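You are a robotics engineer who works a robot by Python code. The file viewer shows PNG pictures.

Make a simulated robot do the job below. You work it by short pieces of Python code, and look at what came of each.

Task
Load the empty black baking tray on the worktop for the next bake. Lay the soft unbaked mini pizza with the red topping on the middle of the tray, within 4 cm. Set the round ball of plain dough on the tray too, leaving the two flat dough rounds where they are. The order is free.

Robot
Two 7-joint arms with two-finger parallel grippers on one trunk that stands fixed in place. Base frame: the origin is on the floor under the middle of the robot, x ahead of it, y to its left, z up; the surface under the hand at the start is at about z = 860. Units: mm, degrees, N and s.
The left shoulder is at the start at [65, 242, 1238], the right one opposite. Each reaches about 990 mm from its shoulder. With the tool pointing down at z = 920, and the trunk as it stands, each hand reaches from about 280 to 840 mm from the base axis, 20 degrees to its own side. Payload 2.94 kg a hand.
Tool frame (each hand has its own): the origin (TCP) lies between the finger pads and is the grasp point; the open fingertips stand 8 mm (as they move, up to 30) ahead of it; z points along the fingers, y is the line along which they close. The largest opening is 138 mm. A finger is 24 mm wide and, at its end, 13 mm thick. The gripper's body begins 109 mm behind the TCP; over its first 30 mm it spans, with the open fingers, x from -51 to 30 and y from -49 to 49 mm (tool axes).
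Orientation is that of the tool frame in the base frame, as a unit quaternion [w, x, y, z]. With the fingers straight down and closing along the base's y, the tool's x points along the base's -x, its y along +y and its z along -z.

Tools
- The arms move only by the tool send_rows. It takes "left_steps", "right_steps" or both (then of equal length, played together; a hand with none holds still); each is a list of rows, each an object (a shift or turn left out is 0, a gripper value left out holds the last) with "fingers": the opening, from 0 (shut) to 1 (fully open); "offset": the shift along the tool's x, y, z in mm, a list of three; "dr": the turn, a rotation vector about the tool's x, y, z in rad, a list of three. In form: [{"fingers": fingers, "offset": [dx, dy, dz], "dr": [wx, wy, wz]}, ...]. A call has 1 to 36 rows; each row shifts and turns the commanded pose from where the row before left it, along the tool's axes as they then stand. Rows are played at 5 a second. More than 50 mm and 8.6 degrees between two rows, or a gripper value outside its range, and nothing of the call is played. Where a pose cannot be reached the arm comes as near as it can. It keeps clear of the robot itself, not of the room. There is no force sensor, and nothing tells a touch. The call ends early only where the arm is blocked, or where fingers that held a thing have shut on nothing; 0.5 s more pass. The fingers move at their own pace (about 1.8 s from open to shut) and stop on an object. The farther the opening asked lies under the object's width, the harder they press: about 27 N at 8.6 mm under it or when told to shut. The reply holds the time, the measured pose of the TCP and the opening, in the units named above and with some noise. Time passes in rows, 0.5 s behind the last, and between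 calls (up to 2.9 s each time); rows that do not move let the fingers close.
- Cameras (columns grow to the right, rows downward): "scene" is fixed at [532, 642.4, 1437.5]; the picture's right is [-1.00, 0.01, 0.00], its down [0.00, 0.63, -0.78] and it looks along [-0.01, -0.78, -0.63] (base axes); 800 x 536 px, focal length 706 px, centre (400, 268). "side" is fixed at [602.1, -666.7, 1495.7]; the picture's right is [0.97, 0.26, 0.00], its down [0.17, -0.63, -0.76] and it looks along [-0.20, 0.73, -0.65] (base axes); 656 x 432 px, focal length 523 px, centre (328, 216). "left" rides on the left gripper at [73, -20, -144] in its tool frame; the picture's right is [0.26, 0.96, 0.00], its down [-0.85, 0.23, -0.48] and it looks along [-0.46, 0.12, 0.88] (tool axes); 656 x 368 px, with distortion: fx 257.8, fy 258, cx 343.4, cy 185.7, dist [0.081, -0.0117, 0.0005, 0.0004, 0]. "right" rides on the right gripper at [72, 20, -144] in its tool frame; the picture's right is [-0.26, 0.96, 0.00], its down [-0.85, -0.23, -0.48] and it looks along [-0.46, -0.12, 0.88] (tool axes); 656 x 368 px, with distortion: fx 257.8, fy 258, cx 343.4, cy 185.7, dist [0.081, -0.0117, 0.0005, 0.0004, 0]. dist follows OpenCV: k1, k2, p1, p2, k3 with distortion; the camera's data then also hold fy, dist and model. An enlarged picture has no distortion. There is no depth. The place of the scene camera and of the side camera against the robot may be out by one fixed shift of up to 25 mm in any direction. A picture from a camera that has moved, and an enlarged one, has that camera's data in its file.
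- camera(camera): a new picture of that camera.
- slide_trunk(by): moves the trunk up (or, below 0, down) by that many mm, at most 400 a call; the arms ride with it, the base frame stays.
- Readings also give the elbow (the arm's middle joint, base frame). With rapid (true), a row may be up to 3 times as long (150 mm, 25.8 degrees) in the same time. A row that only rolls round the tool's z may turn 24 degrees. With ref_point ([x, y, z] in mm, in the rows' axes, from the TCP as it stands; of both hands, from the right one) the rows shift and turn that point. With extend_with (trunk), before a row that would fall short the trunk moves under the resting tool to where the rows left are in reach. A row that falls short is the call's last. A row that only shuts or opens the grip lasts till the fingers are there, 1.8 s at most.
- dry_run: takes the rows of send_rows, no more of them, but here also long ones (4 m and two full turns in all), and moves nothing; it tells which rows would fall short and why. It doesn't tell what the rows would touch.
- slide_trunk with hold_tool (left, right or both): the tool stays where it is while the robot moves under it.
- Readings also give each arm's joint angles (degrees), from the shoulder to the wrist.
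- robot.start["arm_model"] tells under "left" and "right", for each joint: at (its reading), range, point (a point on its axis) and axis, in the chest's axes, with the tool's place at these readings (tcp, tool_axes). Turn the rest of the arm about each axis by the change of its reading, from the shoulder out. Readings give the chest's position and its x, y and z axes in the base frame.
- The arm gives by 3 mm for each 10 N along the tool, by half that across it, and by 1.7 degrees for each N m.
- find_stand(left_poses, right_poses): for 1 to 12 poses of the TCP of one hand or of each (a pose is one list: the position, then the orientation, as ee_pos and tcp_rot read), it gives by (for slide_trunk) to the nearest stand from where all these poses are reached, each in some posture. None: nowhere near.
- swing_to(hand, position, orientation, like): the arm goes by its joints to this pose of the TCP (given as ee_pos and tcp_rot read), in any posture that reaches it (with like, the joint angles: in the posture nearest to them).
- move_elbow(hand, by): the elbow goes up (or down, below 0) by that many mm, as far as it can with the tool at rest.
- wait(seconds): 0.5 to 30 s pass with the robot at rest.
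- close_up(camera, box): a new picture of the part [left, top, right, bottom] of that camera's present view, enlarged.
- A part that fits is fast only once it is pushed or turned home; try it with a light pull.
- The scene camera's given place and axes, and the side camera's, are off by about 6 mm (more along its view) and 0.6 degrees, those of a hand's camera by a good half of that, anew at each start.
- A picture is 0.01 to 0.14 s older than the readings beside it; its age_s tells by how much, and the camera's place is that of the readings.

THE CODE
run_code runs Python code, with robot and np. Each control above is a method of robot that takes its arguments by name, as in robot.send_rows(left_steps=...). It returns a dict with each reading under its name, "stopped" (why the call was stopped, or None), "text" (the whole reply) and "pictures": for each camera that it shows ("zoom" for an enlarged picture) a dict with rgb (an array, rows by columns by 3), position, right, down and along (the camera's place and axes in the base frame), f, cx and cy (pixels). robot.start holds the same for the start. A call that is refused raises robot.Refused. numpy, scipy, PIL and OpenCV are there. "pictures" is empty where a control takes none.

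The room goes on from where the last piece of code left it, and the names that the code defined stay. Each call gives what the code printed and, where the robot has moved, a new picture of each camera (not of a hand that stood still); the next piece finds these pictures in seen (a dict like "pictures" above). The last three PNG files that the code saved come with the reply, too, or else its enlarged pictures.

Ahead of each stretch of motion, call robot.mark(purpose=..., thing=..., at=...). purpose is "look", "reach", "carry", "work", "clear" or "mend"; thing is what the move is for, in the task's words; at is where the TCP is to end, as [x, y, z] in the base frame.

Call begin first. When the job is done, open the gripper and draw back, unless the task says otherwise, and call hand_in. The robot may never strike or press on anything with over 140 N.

Request:
begin()

```text
The code runs in /workdir/runs/start0.
clock: 0.0
left_ee_pos: [675.7, 207.2, 1191.4]
left_tcp_rot: [-0.001, 0.0, 1.0, 0.0]
left_grip_width: 138.1
left_joint angles: [92.9, 47.3, -50.6, 77.2, 92.8, -115.2, 51.4]
left_elbow: [404.1, 392.1, 1303.8]
right_ee_pos: [419.0, -290.8, 1175.8]
right_tcp_rot: [0.001, 0.0, 1.0, 0.001]
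right_grip_width: 138.1
right_joint angles: [71.9, 78.3, -33.7, 110.5, -73.9, 115.2, -126.7]
right_elbow: [262.5, -560.2, 1278.0]
trunk travel left (down, up): [-390.0, 344.0]
chest position: [22.2, -1.1, 1218.7]
chest axes: [[0.9981, -0.0002, -0.0621], [0.0002, 1.0, 0.0001], [0.0621, -0.0001, 0.9981]]
at 0 s; pictures: scene, right, left, side
```

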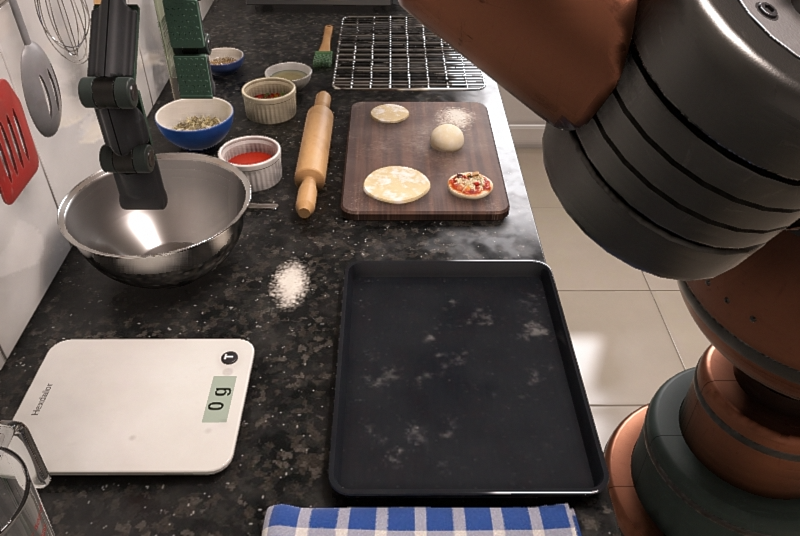

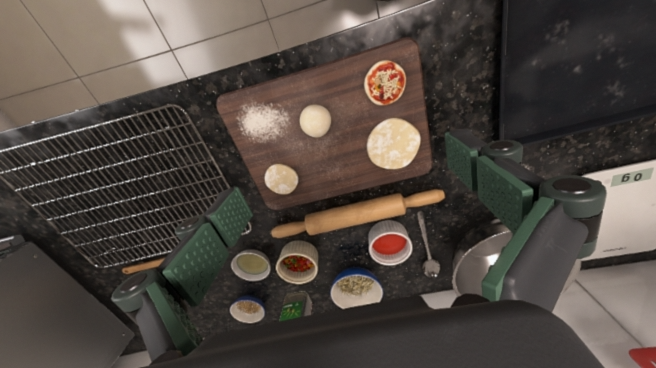

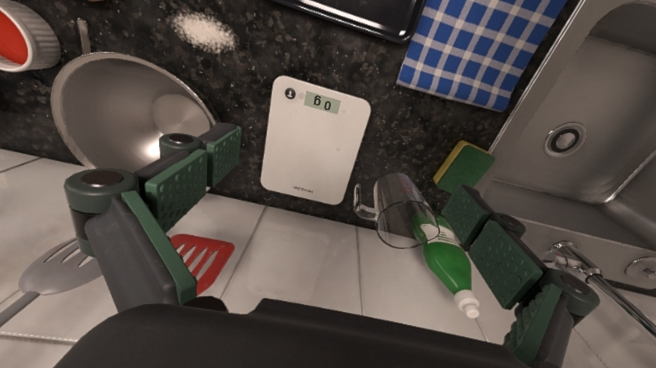

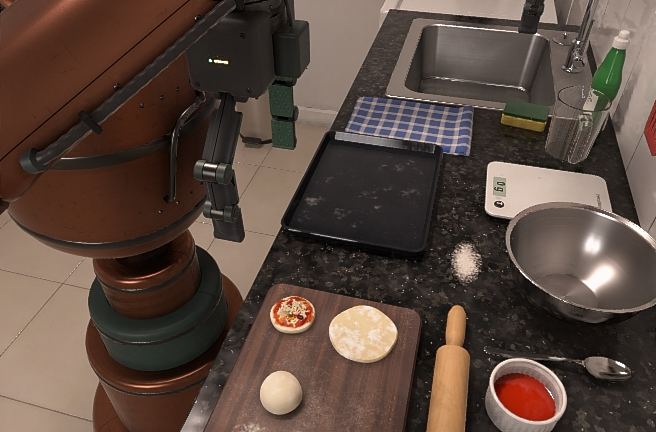

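```python
import json
s=robot.start
print(s.keys())
for k,p in s['pictures'].items():
    print(k,{a:(b if a!='rgb' else b.shape) for a,b in p.items()})
print(s['arm_model'])
from PIL import Image
z1=robot.close_up(camera='scene',box=[410,110,510,210])['pictures']['zoom']
z2=robot.close_up(camera='side',box=[230,280,360,425])['pictures']['zoom']
z3=robot.close_up(camera='right',box=[280,45,430,150])['pictures']['zoom']
for z in (z1,z2,z3): print({a:(b if a!='rgb' else b.shape) for a,b in z.items()})
```

```text
dict_keys(['stopped', 'text', 'clock', 'left_ee_pos', 'left_tcp_rot', 'left_grip_width', 'left_joint angles', 'left_elbow', 'right_ee_pos', 'right_tcp_rot', 'right_grip_width', 'right_joint angles', 'right_elbow', 'trunk travel left (down, up)', 'chest position', 'chest axes', 'pictures', 'arm_model'])
scene {'position': array([ 532. ,  642.4, 1437.5]), 'right': array([-1.    ,  0.0071,  0.    ]), 'down': array([ 0.0045,  0.6315, -0.7754]), 'along': array([-0.0055, -0.7754, -0.6315]), 'f': 705.5, 'cx': 400.0, 'cy': 268.0, 'age_s': 0.097, 'rgb': (536, 800, 3)}
right {'position': array([ 346.3, -273.6, 1321.9]), 'right': array([ 2.633e-01,  9.647e-01, -9.000e-04]), 'down': array([ 0.8484, -0.231 ,  0.4763]), 'along': array([ 0.4593, -0.1261, -0.8793]), 'f': 257.8, 'cx': 343.4, 'cy': 185.7, 'fy': 258.0, 'dist': array([ 0.081 , -0.0117,  0.0005,  0.0004,  0.    ]), 'model': 'radial', 'age_s': 0.036, 'rgb': (368, 656, 3)}
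left {'position': array([ 603.5,  187.4, 1335.9]), 'right': array([-2.627e-01,  9.649e-01, -8.000e-04]), 'down': array([0.8494, 0.2317, 0.4742]), 'along': array([ 0.4577,  0.124 , -0.8804]), 'f': 257.8, 'cx': 343.4, 'cy': 185.7, 'fy': 258.0, 'dist': array([ 0.081 , -0.0117,  0.0005,  0.0004,  0.    ]), 'model': 'radial', 'age_s': 0.045, 'rgb': (368, 656, 3)}
side {'position': array([ 602.1, -666.7, 1495.7]), 'right': array([0.9662, 0.2577, 0.    ]), 'down': array([ 0.1682, -0.6306, -0.7576]), 'along': array([-0.1952,  0.732 , -0.6527]), 'f': 522.7, 'cx': 328.0, 'cy': 216.0, 'age_s': 0.107, 'rgb': (432, 656, 3)}
{'left': {'at': [92.91, 47.33, -50.56, 77.19, 92.8, -115.17, 51.43], 'range': [[-66.0, 170.0], [-23.0, 147.0], [-147.0, 147.0], [2.0, 144.0], [-164.0, 164.0], [-115.0, 115.0], [-172.0, 172.0]], 'point': [[19.6, 175.1, 0.1], [41.4, 242.2, 22.0], [138.4, 294.7, 43.4], [375.9, 390.7, 106.9], [459.6, 332.7, 160.6], [637.0, 207.4, 271.7], [640.4, 207.4, 216.8]], 'axis': [[0.0001, -0.9554, -0.2954], [-0.0511, -0.295, 0.9541], [-0.8636, -0.4668, -0.1906], [0.3581, -0.3018, -0.8836], [-0.5376, 0.7071, -0.4594], [-0.78, -0.6239, -0.0477], [-0.0613, 0.0004, 0.9981]], 'slides': [False, False, False, False, False, False, False], 'tcp': [652.8, 207.3, 15.2], 'tool_axes': [[-0.9981, -0.0006, -0.0613], [-0.0006, 1.0, -0.0004], [0.0613, -0.0004, -0.9981]]}, 'right': {'at': [71.92, 78.28, -33.73, 110.47, -73.87, 115.16, -126.72], 'range': [[-66.0, 170.0], [-23.0, 147.0], [-147.0, 147.0], [2.0, 144.0], [-164.0, 164.0], [-115.0, 115.0], [-172.0, 172.0]], 'point': [[19.6, -174.8, 0.1], [40.3, -244.3, 14.6], [91.9, -343.2, 27.5], [235.2, -559.9, 74.7], [313.6, -500.9, 134.7], [382.0, -291.2, 239.0], [385.4, -291.2, 184.1]], 'axis': [[-0.0001, -0.9553, 0.2956], [-0.3101, -0.281, -0.9082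], [0.4595, -0.8806, 0.1156], [-0.52, -0.1612, 0.8388], [0.5139, 0.7254, 0.458], [-0.7999, 0.5981, -0.0498], [0.0621, 0.0, -0.9981]], 'slides': [False, False, False, False, False, False, False], 'tcp': [398.0, -291.2, -17.5], 'tool_axes': [[-0.9981, 0.0003, -0.0621], [0.0003, 1.0, 0.0], [0.0621, 0.0, -0.9981]]}}
{'position': array([ 532. ,  642.4, 1437.5]), 'right': array([-1.    ,  0.0071,  0.    ]), 'down': array([ 0.0045,  0.6315, -0.7754]), 'along': array([-0.0055, -0.7754, -0.6315]), 'f': 3781.4, 'cx': 78.4, 'cy': 846.9, 'age_s': 0.097, 'rgb': (536, 800, 3)}
{'position': array([ 602.1, -666.7, 1495.7]), 'right': array([0.9662, 0.2577, 0.    ]), 'down': array([ 0.1682, -0.6306, -0.7576]), 'along': array([-0.1952,  0.732 , -0.6527]), 'f': 1557.3, 'cx': 426.3, 'cy': -190.7, 'age_s': 0.107, 'rgb': (432, 656, 3)}
{'position': array([ 346.3, -273.6, 1321.9]), 'right': array([ 2.633e-01,  9.647e-01, -9.000e-04]), 'down': array([ 0.8484, -0.231 ,  0.4763]), 'along': array([ 0.4593, -0.1261, -0.8793]), 'f': 940.3, 'cx': 286.6, 'cy': 501.9, 'age_s': 0.036, 'rgb': (373, 656, 3)}
at 0 s; pictures: 002_zoom.png, 003_zoom.png, 004_zoom.png
```

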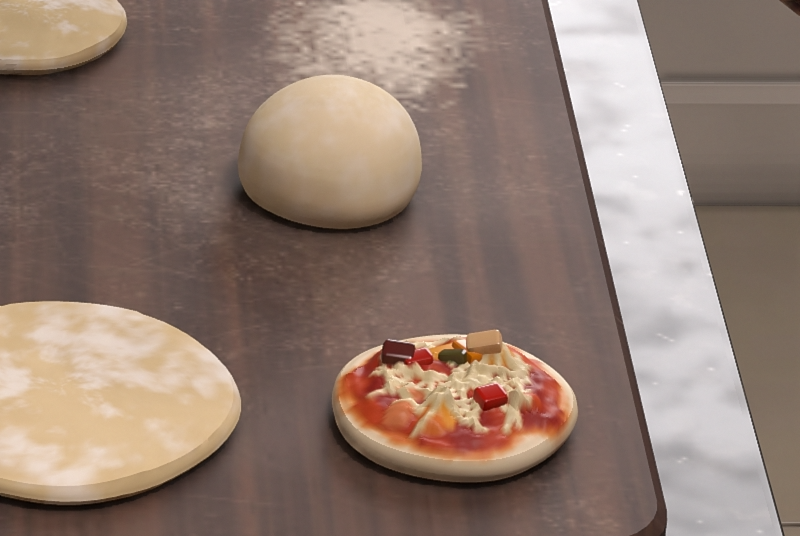

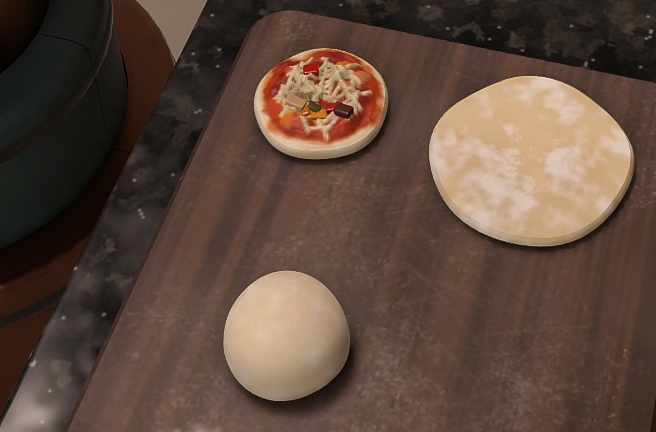

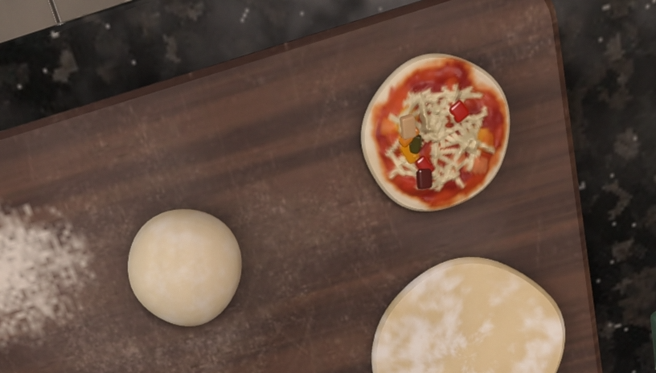

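```python
import cv2
def ray(p,u,v):
    if 'dist' in p:
        K=np.array([[p['f'],0,p['cx']],[0,p.get('fy',p['f']),p['cy']],[0,0,1]])
        x,y=cv2.undistortPoints(np.array([[[u,v]]],float),K,np.array(p['dist'],float))[0,0]
    else:
        x=(u-p['cx'])/p['f'];y=(v-p['cy'])/p['f']
    d=np.array(p['right'])*x+np.array(p['down'])*y+np.array(p['along'])
    return np.array(p['position'],float),d/np.linalg.norm(d)
def onz(p,u,v,z):
    o,d=ray(p,u,v);return o+d*(z-o[2])/d[2]
def tri(*obs):
    A=np.zeros((3,3));b=np.zeros(3);R=[ray(*o) for o in obs]
    for o,d in R:
        M=np.eye(3)-np.outer(d,d);A+=M;b+=M@o
    X=np.linalg.solve(A,b)
    return X.round(1),[round(float(np.linalg.norm(np.cross(X-o,d))),1) for o,d in R]
def proj(p,X):
    d=np.array(X,float)-p['position']
    c=np.array([d@p['right'],d@p['down'],d@p['along']])
    if 'dist' in p:
        K=np.array([[p['f'],0,p['cx']],[0,p.get('fy',p['f']),p['cy']],[0,0,1]])
        return cv2.projectPoints(c[None],np.zeros(3),np.zeros(3),K,np.array(p['dist'],float))[0][0,0]
    return np.array([p['cx']+p['f']*c[0]/c[2],p['cy']+p['f']*c[1]/c[2]])
F={'red':[(490,392),(311,67),(459,110)],'dark':[(398,346),(343,108),(424,179)],'tan':[(484,337),(295,100),(408,126)],'ball':[(330,155),(286,336),(185,267)]}
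for k,(a,b,c) in F.items():
    print(k,tri((z1,*a),(z2,*b),(z3,*c)),tri((z1,*a),(z2,*b)),tri((z1,*a),(z3,*c)),tri((z2,*b),(z3,*c)))
t1=robot.close_up(camera='scene',box=[300,240,640,520])['pictures']['zoom']
t2=robot.close_up(camera='side',box=[260,115,470,270])['pictures']['zoom']
t3=robot.close_up(camera='right',box=[380,0,656,190])['pictures']['zoom']
```

```text
red (array([ 414.7, -209.3,  899.9]), [2.6, 8.8, 10.4]) (array([ 418.9, -202.6,  902.5]), [1.0, 1.0]) (array([ 411.8, -215.9,  893.4]), [4.3, 4.3]) (array([ 413.7, -211.2,  904.8]), [9.4, 9.4])
dark (array([ 437.6, -229.6,  901.3]), [2.5, 8.3, 9.9]) (array([ 441.7, -223.5,  903.8]), [1.2, 1.2]) (array([ 435. , -235.9,  895.2]), [4.3, 4.3]) (array([ 436.4, -230.7,  904.5]), [9.0, 9.0])
tan (array([ 414.5, -231.9,  902.8]), [2.5, 8.2, 9.8]) (array([ 418.6, -225.8,  905.1]), [1.1, 1.1]) (array([ 411.7, -238.3,  896.7]), [4.2, 4.2]) (array([ 413.5, -233.3,  906.9]), [8.8, 8.8])
ball (array([ 448.3, -343.8,  894.9]), [3.0, 6.6, 9.0]) (array([ 452.6, -340.2,  897. ]), [1.0, 1.0]) (array([ 446. , -349.5,  890.3]), [5.0, 5.0]) (array([ 446.7, -343.5,  894.3]), [7.8, 7.8])
at 0 s; pictures: 005_zoom.png, 006_zoom.png, 007_zoom.png
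```

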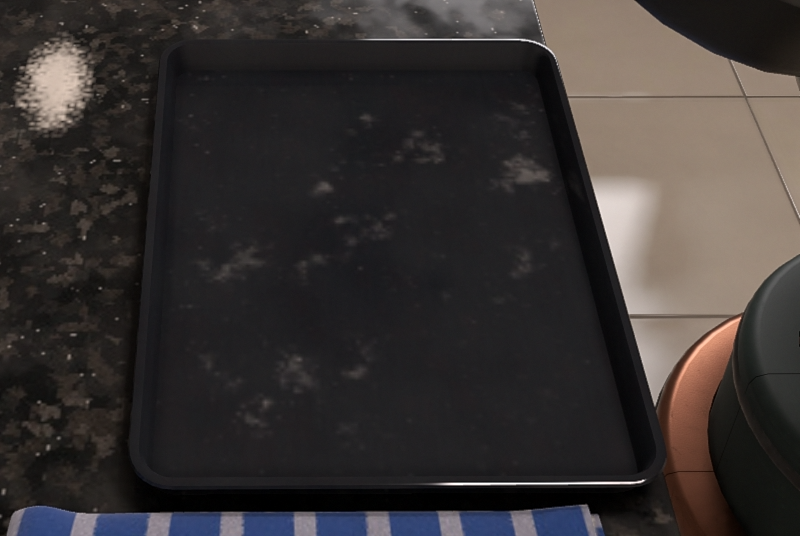

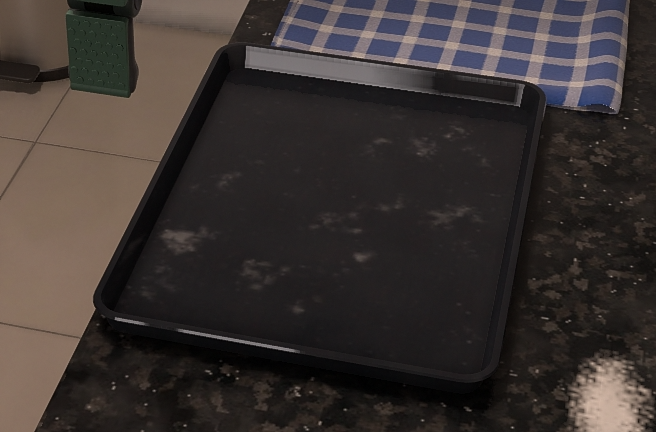

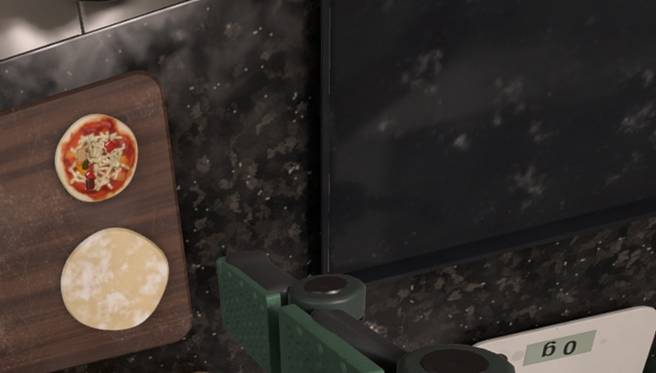

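```python
a1=robot.close_up(camera='scene',box=[150,325,290,440])['pictures']['zoom']
a2=robot.close_up(camera='side',box=[465,160,565,225])['pictures']['zoom']
a3=robot.close_up(camera='left',box=[260,65,380,135])['pictures']['zoom']
print(tri((t1,321,188),(t2,362,258)),tri((t1,366,119),(t2,298,308)),tri((t1,524,170),(t2,182,240)))
```

```text
(array([497. ,  76.8, 874.5]), [1.3, 1.3]) (array([466.8,  16.8, 874.8]), [1.5, 1.5]) (array([375.8,  63.6, 875.3]), [1.6, 1.6])
at 0 s; pictures: 008_zoom.png, 009_zoom.png, 010_zoom.png
```

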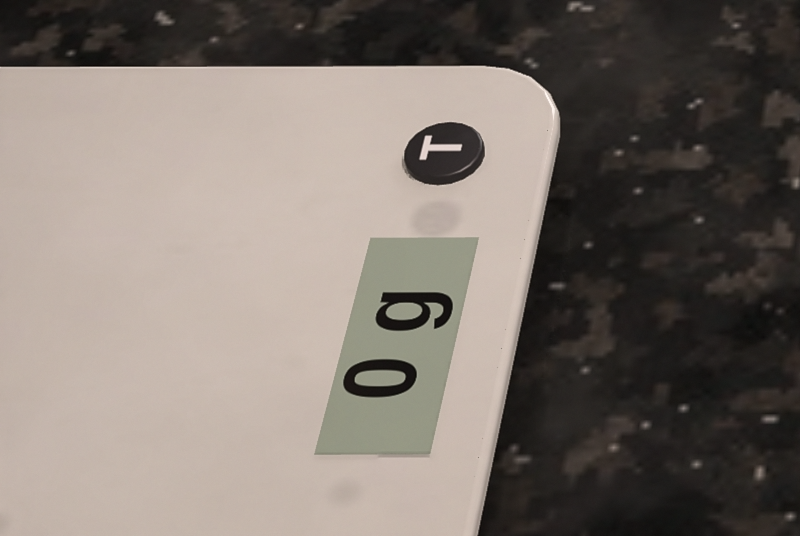

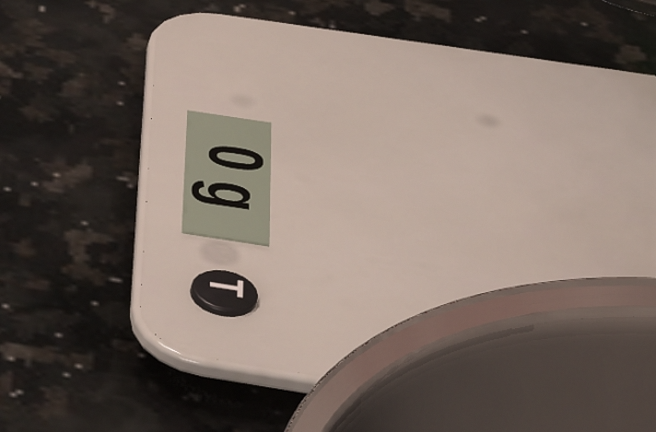

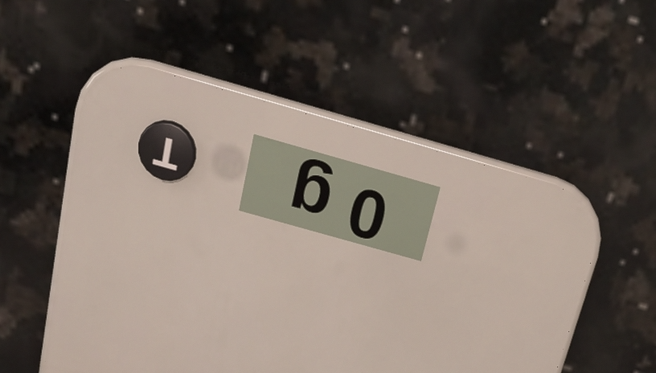

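```python
a4=robot.close_up(camera='right',box=[560,150,656,215])['pictures']['zoom']
a5=robot.close_up(camera='side',box=[170,80,330,250])['pictures']['zoom']
a6=robot.close_up(camera='scene',box=[60,10,260,220])['pictures']['zoom']
```

```text
at 0 s; pictures: 011_zoom.png, 012_zoom.png, 013_zoom.png
```

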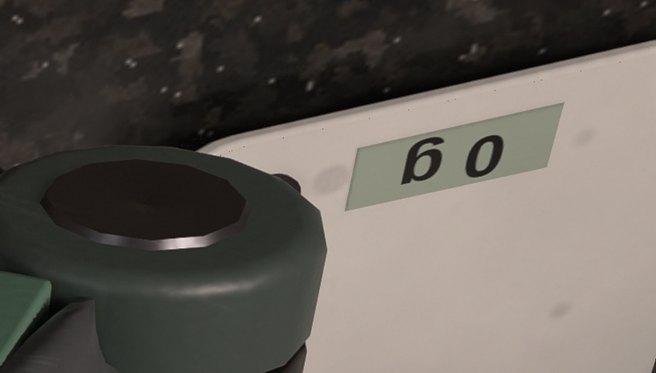

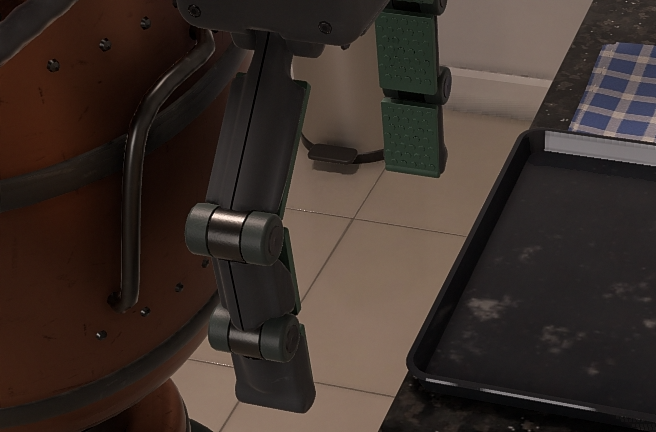

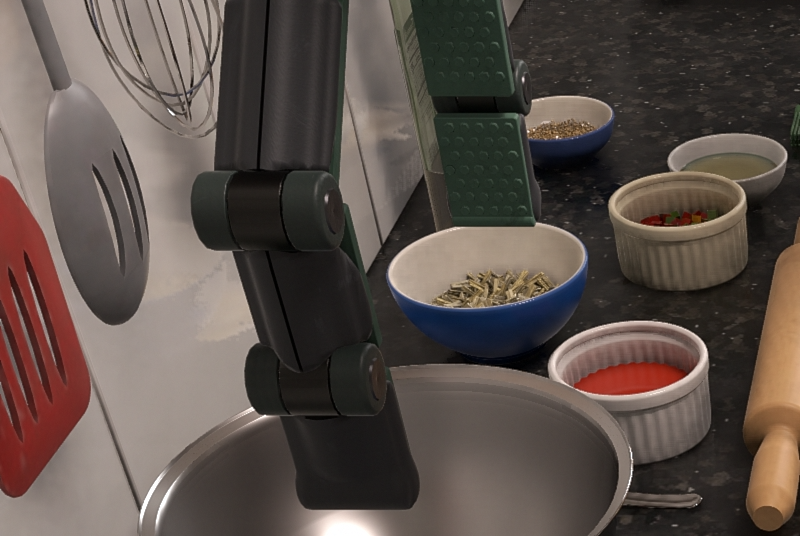

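```python
from scipy.optimize import least_squares
from scipy.spatial.transform import Rotation as Rot
pts={'red':[('scene',z1,490,392),('side',z2,311,67),('right',z3,459,110)],
'dark':[('scene',z1,398,346),('side',z2,343,108),('right',z3,424,179)],
'tan':[('scene',z1,484,337),('side',z2,295,100),('right',z3,408,126)],
'A':[('scene',a1,478,237),('side',a2,182,233),('left',a3,254,134),('right',a4,357,148)],
'B':[('scene',a1,370,238),('side',a2,269,246),('left',a3,239,210),('right',a4,345,211)],
'C':[('scene',a1,430,455),('side',a2,188,110),('left',a3,440,187),('right',a4,564,102)],
'D':[('scene',a1,314,454),('side',a2,271,122),('left',a3,421,261),('right',a4,547,167)],
'f1':[('scene',t1,321,188),('side',t2,362,258)],
'f2':[('scene',t1,366,119),('side',t2,298,308)],
'f3':[('scene',t1,524,170),('side',t2,182,240)],
}
known=[('side',a5,412,174,[419,-290.8+69,1167.8]),('scene',a6,493,225,[675.7,207.2-69,1183.4])]
cams=['scene','side','left','right']
def corr(c,p,x):
    i=cams.index(c);e=x[3+6*i:9+6*i]
    B=np.array([p['right'],p['down'],p['along']]).T
    q=dict(p);q['position']=p['position']+B@e[:3]+(x[:3] if i<2 else 0)
    B2=B@Rot.from_rotvec(e[3:]).as_matrix()
    q['right'],q['down'],q['along']=B2.T
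    return q
def solve(pts,known):
    names=list(pts)
    X0=np.concatenate([tri(*[(o[1],o[2],o[3]) for o in pts[n]])[0] for n in names])
    def res(x):
        r=list(x[:3]/14)
        for i in range(4):
            e=x[3+6*i:9+6*i];k=1 if i<2 else .55
            r+=list(e[:3]/(np.array([3,3,5])*k))+list(e[3:]/(np.radians(.35)*k))
        for j,n in enumerate(names):
            X=x[27+3*j:30+3*j]
            for c,p,u,v in pts[n]:
                o,d=ray(corr(c,p,x),u,v);r+=list(np.cross(X-o,d)/.6)
        for c,p,u,v,X in known:
            o,d=ray(corr(c,p,x),u,v);r+=list(np.cross(np.array(X)-o,d)/1.5)
        return np.array(r)
    S=least_squares(res,np.concatenate([np.zeros(27),X0]),x_scale='jac')
    cov=np.linalg.inv(S.jac.T@S.jac);sd=np.sqrt(np.diag(cov))
    print('cost',S.cost,'shift',S.x[:3].round(1))
    for i in range(4):print(cams[i],S.x[3+6*i:6+6*i].round(1),np.degrees(S.x[6+6*i:9+6*i]).round(2))
    for j,n in enumerate(names):print(n,S.x[27+3*j:30+3*j].round(1),sd[27+3*j:30+3*j].round(1))
    return S.x,{n:S.x[27+3*j:30+3*j] for j,n in enumerate(names)}
cx,P=solve(pts,known)
for n in ['f1','f2','f3']:print(n,proj(corr('right',t3,cx),P[n]))
```

```text
cost 6.549130385503438 shift [ -9.1  -2.  -12. ]
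scene [ 0.2  1.3 -0.7] [ 0.11  0.08 -0.3 ]
side [-0.5  0.4 -2.5] [-0.22 -0.36 -0.13]
left [-1.1  0.9  0.2] [-0.1  -0.1  -0.09]
right [ 1.9 -0.9 -1.6] [0.12 0.17 0.08]
red [ 407.  -210.3  888.9] [1.3 1.5 2.5]
dark [ 430.2 -230.8  890.3] [1.3 1.5 2.5]
tan [ 406.9 -233.2  891.7] [1.3 1.5 2.6]
A [687.  142.8 875.7] [1.4 1.7 2. ]
B [710.9 143.  875.8] [1.5 1.7 2. ]
C [686.7 203.2 875.6] [1.5 1.7 2.1]
D [710.7 203.2 875.9] [1.5 1.7 2.1]
f1 [484.1  70.7 859.2] [1.3 1.7 2.1]
f2 [454.   10.2 859.9] [1.3 1.6 2.2]
f3 [362.4  56.5 860.2] [1.4 1.8 2.3]
f1 [459.72083525 142.2461002 ]
f2 [384.83262825 124.73304396]
f3 [461.12341002 -29.82033047]
at 0 s; pictures: none, as the robot has not moved
```

```python
b1=robot.close_up(camera='scene',box=[425,150,525,225])['pictures']['zoom']
b2=robot.close_up(camera='side',box=[250,275,340,345])['pictures']['zoom']
b3=robot.close_up(camera='right',box=[345,35,435,115])['pictures']['zoom']
def ortho(c,p,z,x0,x1,y0,y1,sc):
    q=corr(c,p,cx)
    xs=np.arange(x1,x0,-1/sc);ys=np.arange(y1,y0,-1/sc)
    Y,X=np.meshgrid(ys,xs)
    D=np.stack([X,Y,np.full_like(X,z)],-1)-q['position']
    a=D@q['right']/(D@q['along']);b=D@q['down']/(D@q['along'])
    if 'dist' in q:
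        k1,k2,p1,p2,_=q['dist'];r2=a*a+b*b;f=1+k1*r2+k2*r2*r2
        a,b=a*f+2*p1*a*b+p2*(r2+2*a*a),b*f+p1*(r2+2*b*b)+2*p2*a*b
    return cv2.remap(np.ascontiguousarray(q['rgb']),(q['cx']+q['f']*a).astype('f4'),(q['cy']+q.get('fy',q['f'])*b).astype('f4'),cv2.INTER_LINEAR)
```

```text
at 0 s; pictures: 014_zoom.png, 015_zoom.png, 016_zoom.png
```

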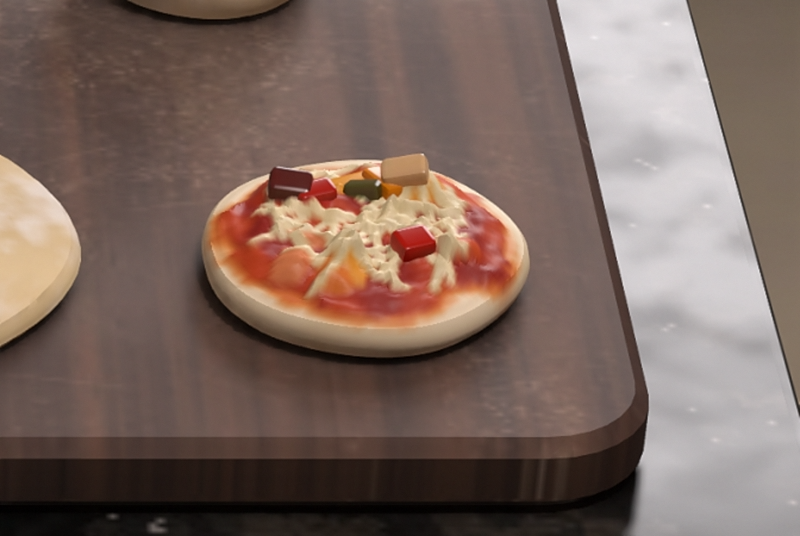

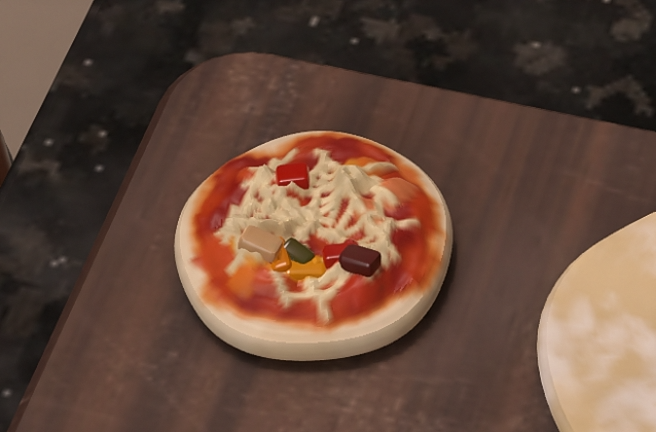

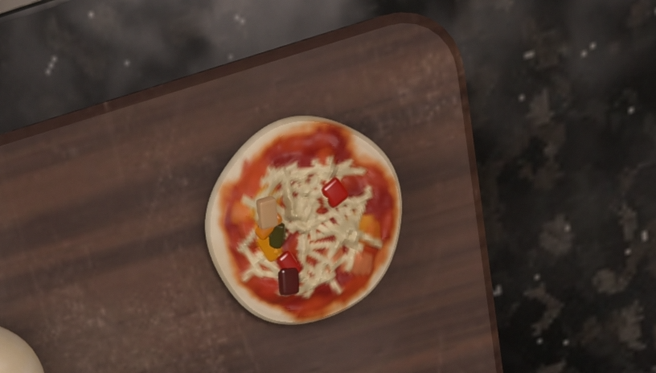

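```python
from PIL import ImageDraw
def grid(im,x0,x1,y0,y1,sc,st=20):
    I=Image.fromarray(im);d=ImageDraw.Draw(I)
    for x in range(int(np.ceil(x0/st)*st),x1,st):
        d.line([(0,(x1-x)*sc),(I.width,(x1-x)*sc)],fill=(0,200,255),width=1);d.text((2,(x1-x)*sc+1),str(x),fill=(255,255,0))
    for y in range(int(np.ceil(y0/st)*st),y1,st):
        d.line([((y1-y)*sc,0),((y1-y)*sc,I.height)],fill=(0,200,255),width=1);d.text(((y1-y)*sc+2,2),str(y),fill=(255,255,0))
    return np.array(I)
box=(350,500,-390,-160);sc=3
ims=[grid(ortho(c,p,880,*box,sc),*box,sc) for c,p in (('scene',z1),('side',z2),('right',z3))]
Image.fromarray(np.vstack(ims)).save('o1.png')
box=(300,620,-80,380);sc=1.5
ims=[grid(np.clip(ortho(c,p,880,*box,sc)*2.,0,255).astype('u1'),*box,sc,50) for c,p in (('scene',t1),('side',t2))]
Image.fromarray(np.vstack(ims)).save('o2.png')
# board height by texture correlation
def hp(im):
    g=im.astype('f4').mean(2);return cv2.GaussianBlur(g,(0,0),1.5)-cv2.GaussianBlur(g,(0,0),8)
def ncc(a,b):a=a-a.mean();b=b-b.mean();return float((a*b).sum()/np.sqrt((a*a).sum()*(b*b).sum()))
for z in range(864,888,2):
    bx=(375,470,-310,-265)
    A,B,C=[hp(ortho(c,p,z,*bx,3)) for c,p in (('scene',z1),('side',z2),('right',z3))]
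    print(z,round(ncc(A,B),2),round(ncc(A,C),2),round(ncc(B,C),2))
```

```text
864 0.03 -0.01 -0.09
866 0.01 -0.0 -0.05
868 0.01 0.05 -0.01
870 0.05 -0.01 0.07
872 0.17 0.14 0.65
874 0.34 0.56 0.84
876 0.32 0.27 0.34
878 0.3 0.19 0.15
880 0.27 0.11 0.05
882 0.24 -0.02 -0.03
884 0.14 -0.02 -0.07
886 0.15 -0.03 -0.1
at 0 s; pictures: o1.png, o2.png
```

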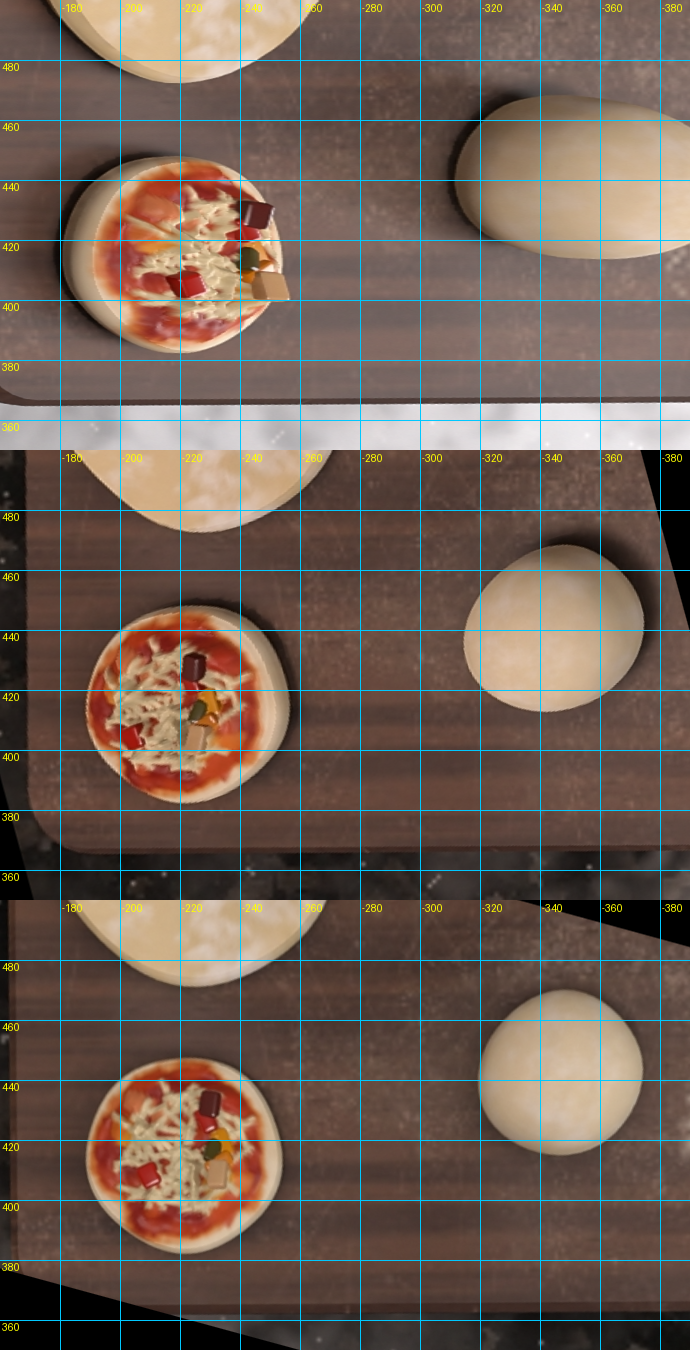

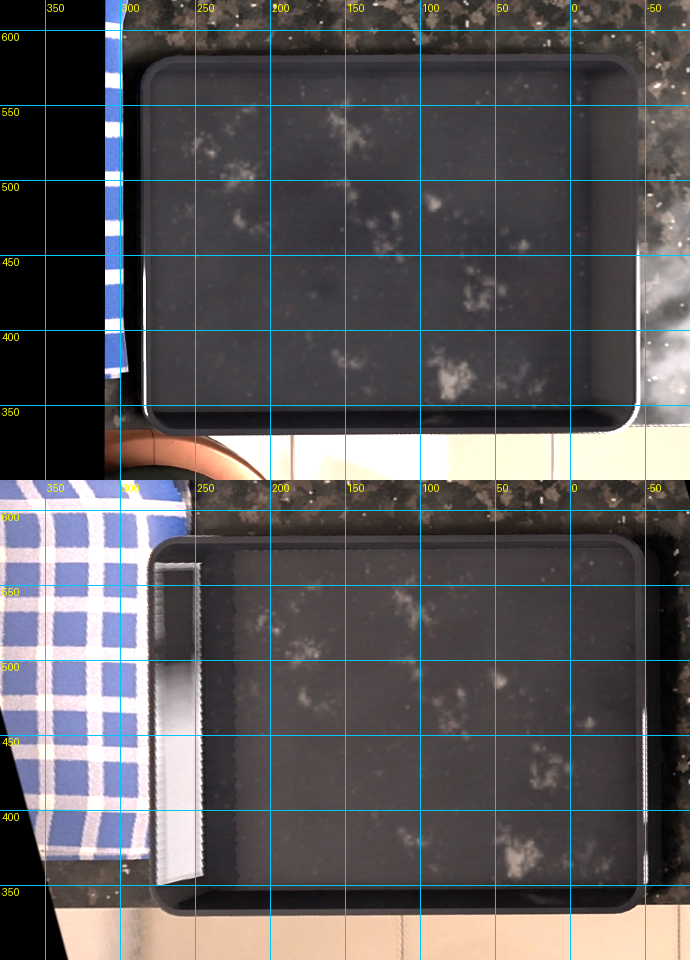

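```python
def b2t(d):return [-float(d[0]),float(d[1]),-float(d[2])]
way=np.array([[419,-290.8,1175.8],[415,-221,960],[415,-221,900],[415,-221,960],[457,118,960],[457,118,888],[457,118,970],[441,-346,970],[441,-346,905],[441,-346,970],[470,20,970],[470,20,892],[470,20,1050]])
r=robot.dry_run(right_steps=[{'offset':b2t(d)} for d in np.diff(way,axis=0)])
print(r['text'])
# ball height
for c,p,uv in (('scene',z1,(331,74)),('side',z2,(287,270))):
    q=corr(c,p,cx);o,d=ray(q,*uv);print(c,o+d*(-346-o[1])/d[1],np.degrees(np.arcsin(d[2])))
```

```text
every row is in reach
scene [ 442.48184883 -346.          910.93223857] -27.41561275405568
side [ 444.62616675 -346.          932.65070526] -57.100776972367846
at 0 s; pictures: scene, side
```

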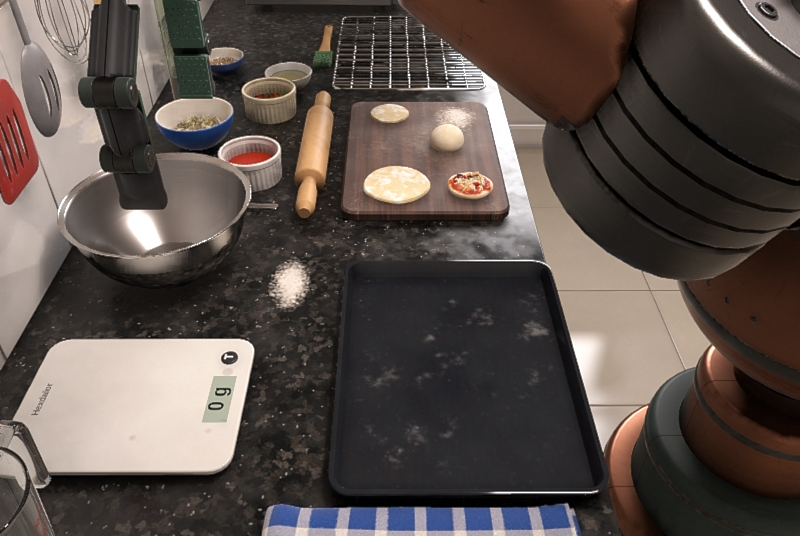

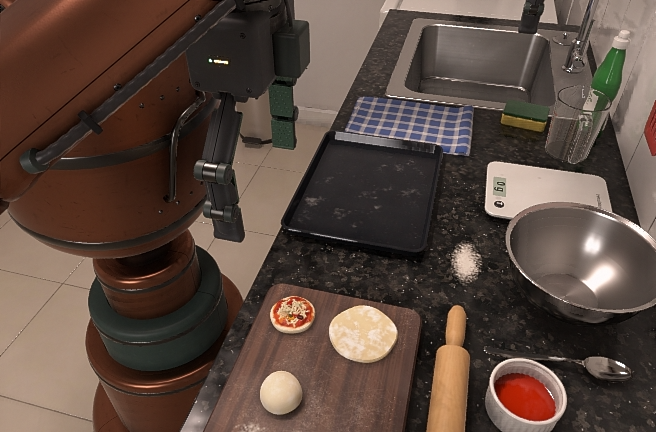

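```python
cur=np.array([419,-290.8,1175.8]);curg=1.0
def ease(t):return 3*t*t-2*t**3
def plan(ctrl,n,g=None,gspan=(0,1)):
    C=np.array([cur]+list(ctrl),float)
    def bez(t):
        Q=C.copy()
        while len(Q)>1:Q=Q[:-1]*(1-t)+Q[1:]*t
        return Q[0]
    D=np.array([bez(t) for t in np.linspace(0,1,400)])
    return rows_from(D,n,g,gspan)
def rows_from(D,n,g=None,gspan=(0,1)):
    L=np.r_[0,np.cumsum(np.linalg.norm(np.diff(D,axis=0),axis=1))]
    ss=ease(np.linspace(0,1,n+1))*L[-1]
    W=np.stack([np.interp(ss,L,D[:,k]) for k in range(3)],1)
    rows=[]
    for i,d in enumerate(np.diff(W,axis=0)):
        r={'offset':b2t(d)}
        if g is not None:
            a=np.clip(((i+1)/n-gspan[0])/(gspan[1]-gspan[0]),0,1);r['fingers']=float(curg+(g/138-curg)*a)
        rows.append(r)
    return rows,W
def play(rows,W=None):
    global cur,curg,last
    last=robot.send_rows(right_steps=rows)
    if W is not None:cur=W[-1].copy()
    for r in rows:
        if 'fingers' in r:curg=r['fingers']
    print(last['text']);return last
robot.mark(purpose='reach',thing='mini pizza with the red topping',at=[415,-221,945])
rows,W=plan([[415,-221,1040],[415,-221,945]],11,g=82,gspan=(0,.8))
play(rows,W);
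```

```text
clock: 2.8
left_ee_pos: [675.5, 207.1, 1191.6]
left_tcp_rot: [-0.001, 0.0, 1.0, 0.0]
left_grip_width: 138.1
left_joint angles: [92.9, 47.3, -50.6, 77.2, 92.8, -115.2, 51.4]
left_elbow: [404.1, 392.1, 1303.8]
right_ee_pos: [416.7, -221.6, 945.7]
right_tcp_rot: [0.001, 0.0, 1.0, 0.0]
right_grip_width: 81.8
right_joint angles: [61.6, 69.6, -55.5, 120.8, -94.6, 91.2, -116.9]
right_elbow: [287.6, -544.4, 1197.9]
right joints allow a turn about the tool's z of: [290.0, -50.0]
trunk travel left (down, up): [-390.0, 344.0]
chest position: [22.2, -1.0, 1218.9]
chest axes: [[0.9981, 0.0, -0.0619], [0.0, 1.0, 0.0001], [0.0619, -0.0001, 0.9981]]
at 3 s; pictures: scene, right, side
```

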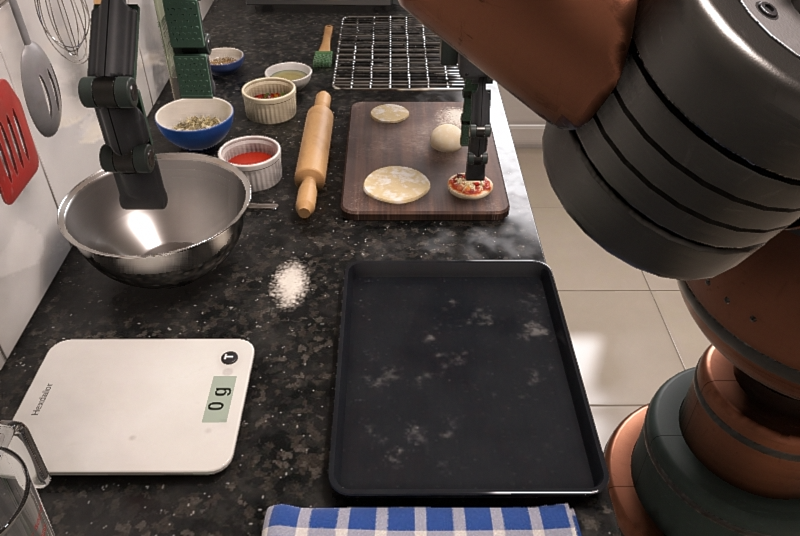

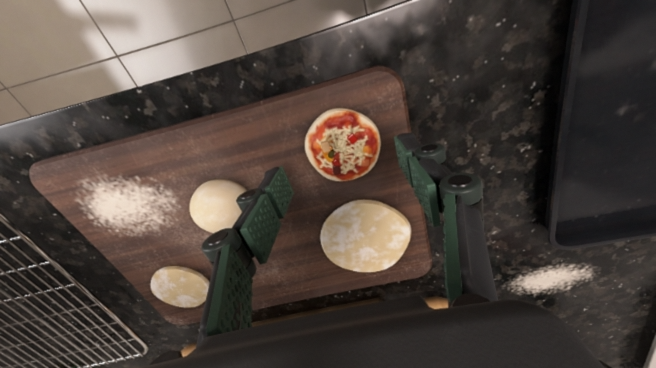

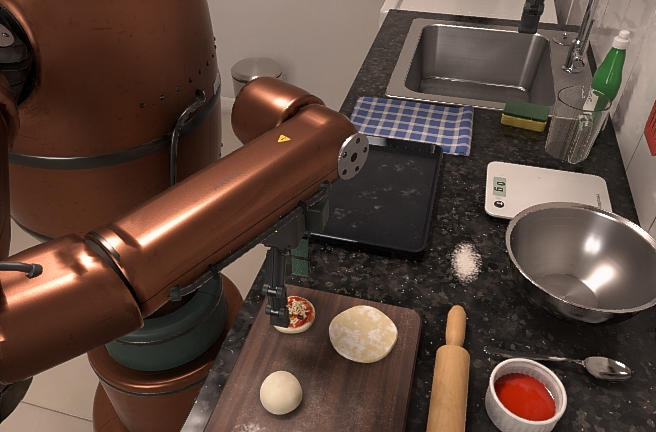

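```python
R1=seen['right']
c1=robot.close_up(camera='scene',box=[420,115,540,205])['pictures']['zoom']
c2=robot.close_up(camera='side',box=[235,245,345,340])['pictures']['zoom']
c3=robot.close_up(camera='right',box=[245,95,445,225])['pictures']['zoom']
print(c3['position'],R1['position'])
```

```text
[ 342.5 -201.1 1090.7] [ 342.5 -201.1 1090.7]
at 3 s; pictures: 021_zoom.png, 022_zoom.png, 023_zoom.png
```

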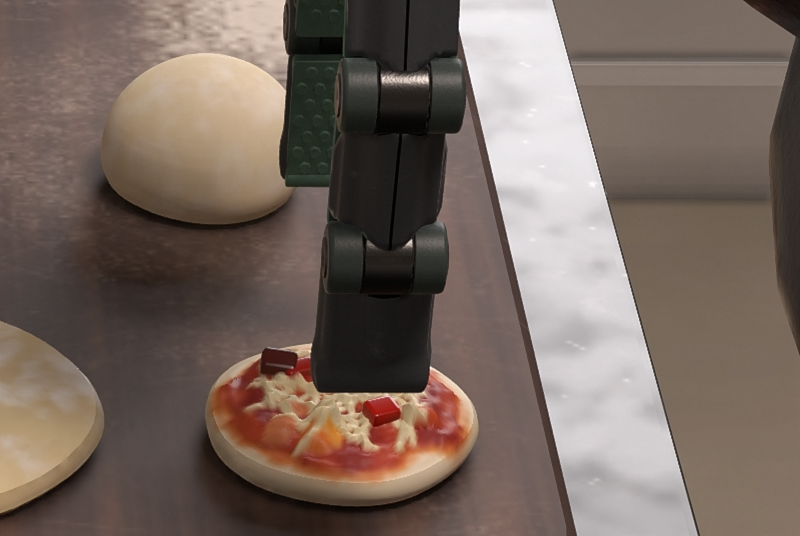

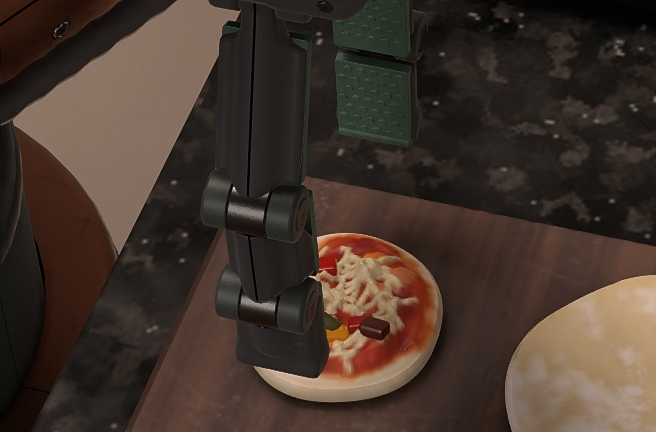

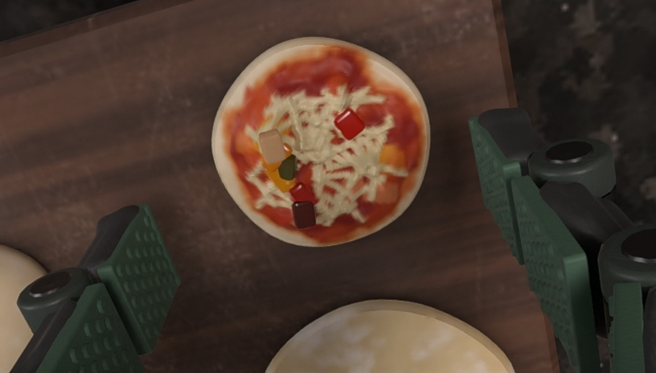

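```python
pts['red'].append(('right',c3,349,123));pts['dark'].append(('right',c3,304,215));pts['tan'].append(('right',c3,271,146))
cx,P=solve(pts,known)
C1,C2,C3=corr('scene',c1,cx),corr('side',c2,cx),corr('right',c3,cx)
print('tip +y',tri((C2,338,140),(C3,474,117)))
print('tip -y',tri((C1,286,186),(C3,179,281)))
def ony(p,u,v,y):
    o,d=ray(p,u,v);return (o+d*(y-o[1])/d[1]).round(1)
print(ony(C2,338,140,-180.5),ony(C2,410,148,-180.5),ony(C1,286,186,-262.5))
print(ony(C3,474,117,-180.5),ony(C3,179,281,-262.5),ony(C3,146,205,-262.5))
print(ony(C1,316,392,-168),ony(C1,425,392,-168))
for z in np.arange(870,878,1.):
    bx=(385,470,-305,-262)
    A,B,C=[hp(ortho(c,p,z,*bx,3)) for c,p in (('scene',z1),('side',z2),('right',z3))]
    print(z,round(ncc(A,B),2),round(ncc(A,C),2),round(ncc(B,C),2))
box=(360,480,-280,-160);sc=5
Image.fromarray(grid(ortho('right',c3,880,*box,sc),*box,sc,10)).save('o1.png')
```

```text
cost 9.105654384632059 shift [ -9.3  -2.7 -11.1]
scene [ 0.1  1.  -1.5] [-0.08  0.04 -0.18]
side [-0.6  0.7 -2.1] [-0.22 -0.29 -0.27]
left [-0.6  1.4  0.6] [-0.16 -0.05 -0.07]
right [ 1.1 -1.3 -1.3] [0.15 0.31 0.21]
red [ 407.2 -209.1  887.2] [1.2 1.4 1.9]
dark [ 430.5 -229.5  888.7] [1.2 1.4 1.9]
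tan [ 407.  -232.1  889.9] [1.2 1.4 2. ]
A [687.7 144.2 875.9] [1.4 1.5 1.8]
B [711.6 144.3 876.1] [1.4 1.5 1.9]
C [687.5 204.5 876.1] [1.4 1.5 1.9]
D [711.4 204.5 876.4] [1.5 1.6 1.9]
f1 [484.6  72.  858.6] [1.3 1.5 1.9]
f2 [454.5  11.6 859. ] [1.3 1.5 1.9]
f3 [362.7  57.8 859.2] [1.4 1.6 2. ]
tip +y (array([ 404.2, -178.7,  913.5]), [1.4, 1.4])
tip -y (array([ 428. , -262.6,  916.4]), [0.4, 0.4])
[ 403.6 -180.5  914.1] [ 428.1 -180.5  917.4] [ 427.7 -262.5  916.2]
[ 397.2 -180.5  935.9] [ 427.9 -262.5  917.4] [ 404.5 -262.5  918.1]
[ 427.8 -168.   916.8] [ 403.1 -168.   916.8]
870.0 0.14 0.12 0.62
871.0 0.27 0.29 0.93
872.0 0.23 0.28 0.94
873.0 0.23 0.24 0.65
874.0 0.29 0.24 0.34
875.0 0.31 0.21 0.18
876.0 0.26 0.17 0.12
877.0 0.34 0.11 0.08
at 3 s; pictures: o1.png
```

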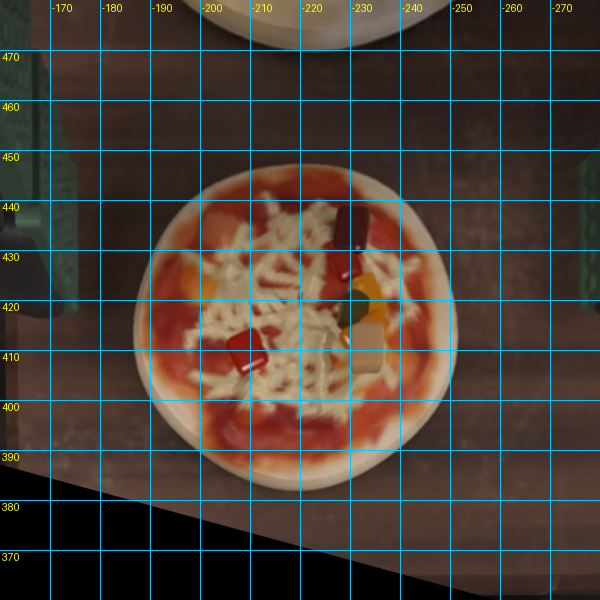

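```python
robot.mark(purpose='reach',thing='mini pizza with the red topping',at=[414,-219,902.5])
rows,W=plan([[414,-219,930],[414,-219,902.5]],5)
play(rows,W)
d1=robot.close_up(camera='scene',box=[420,140,540,225])['pictures']['zoom']
d2=robot.close_up(camera='side',box=[240,265,345,350])['pictures']['zoom']
d3=robot.close_up(camera='right',box=[245,95,445,235])['pictures']['zoom']
print(d3['position'])
```

```text
clock: 4.3
left_ee_pos: [675.6, 207.0, 1191.6]
left_tcp_rot: [-0.001, 0.0, 1.0, 0.0]
left_grip_width: 138.1
left_joint angles: [92.9, 47.3, -50.6, 77.2, 92.8, -115.2, 51.4]
left_elbow: [404.1, 392.1, 1303.8]
right_ee_pos: [414.0, -218.5, 902.3]
right_tcp_rot: [0.002, 0.001, 1.0, -0.001]
right_grip_width: 81.8
right_joint angles: [58.2, 67.8, -57.9, 120.0, -99.5, 88.2, -117.0]
right_elbow: [288.9, -541.8, 1177.9]
right joints allow a turn about the tool's z of: [290.0, -50.0]
trunk travel left (down, up): [-390.0, 344.0]
chest position: [22.2, -1.0, 1218.9]
chest axes: [[0.9981, 0.0, -0.062], [0.0, 1.0, 0.0001], [0.062, -0.0001, 0.9981]]
[ 340.8 -200.5 1046.3]
at 4 s; pictures: scene, right, side, 025_zoom.png, 026_zoom.png, 027_zoom.png
```

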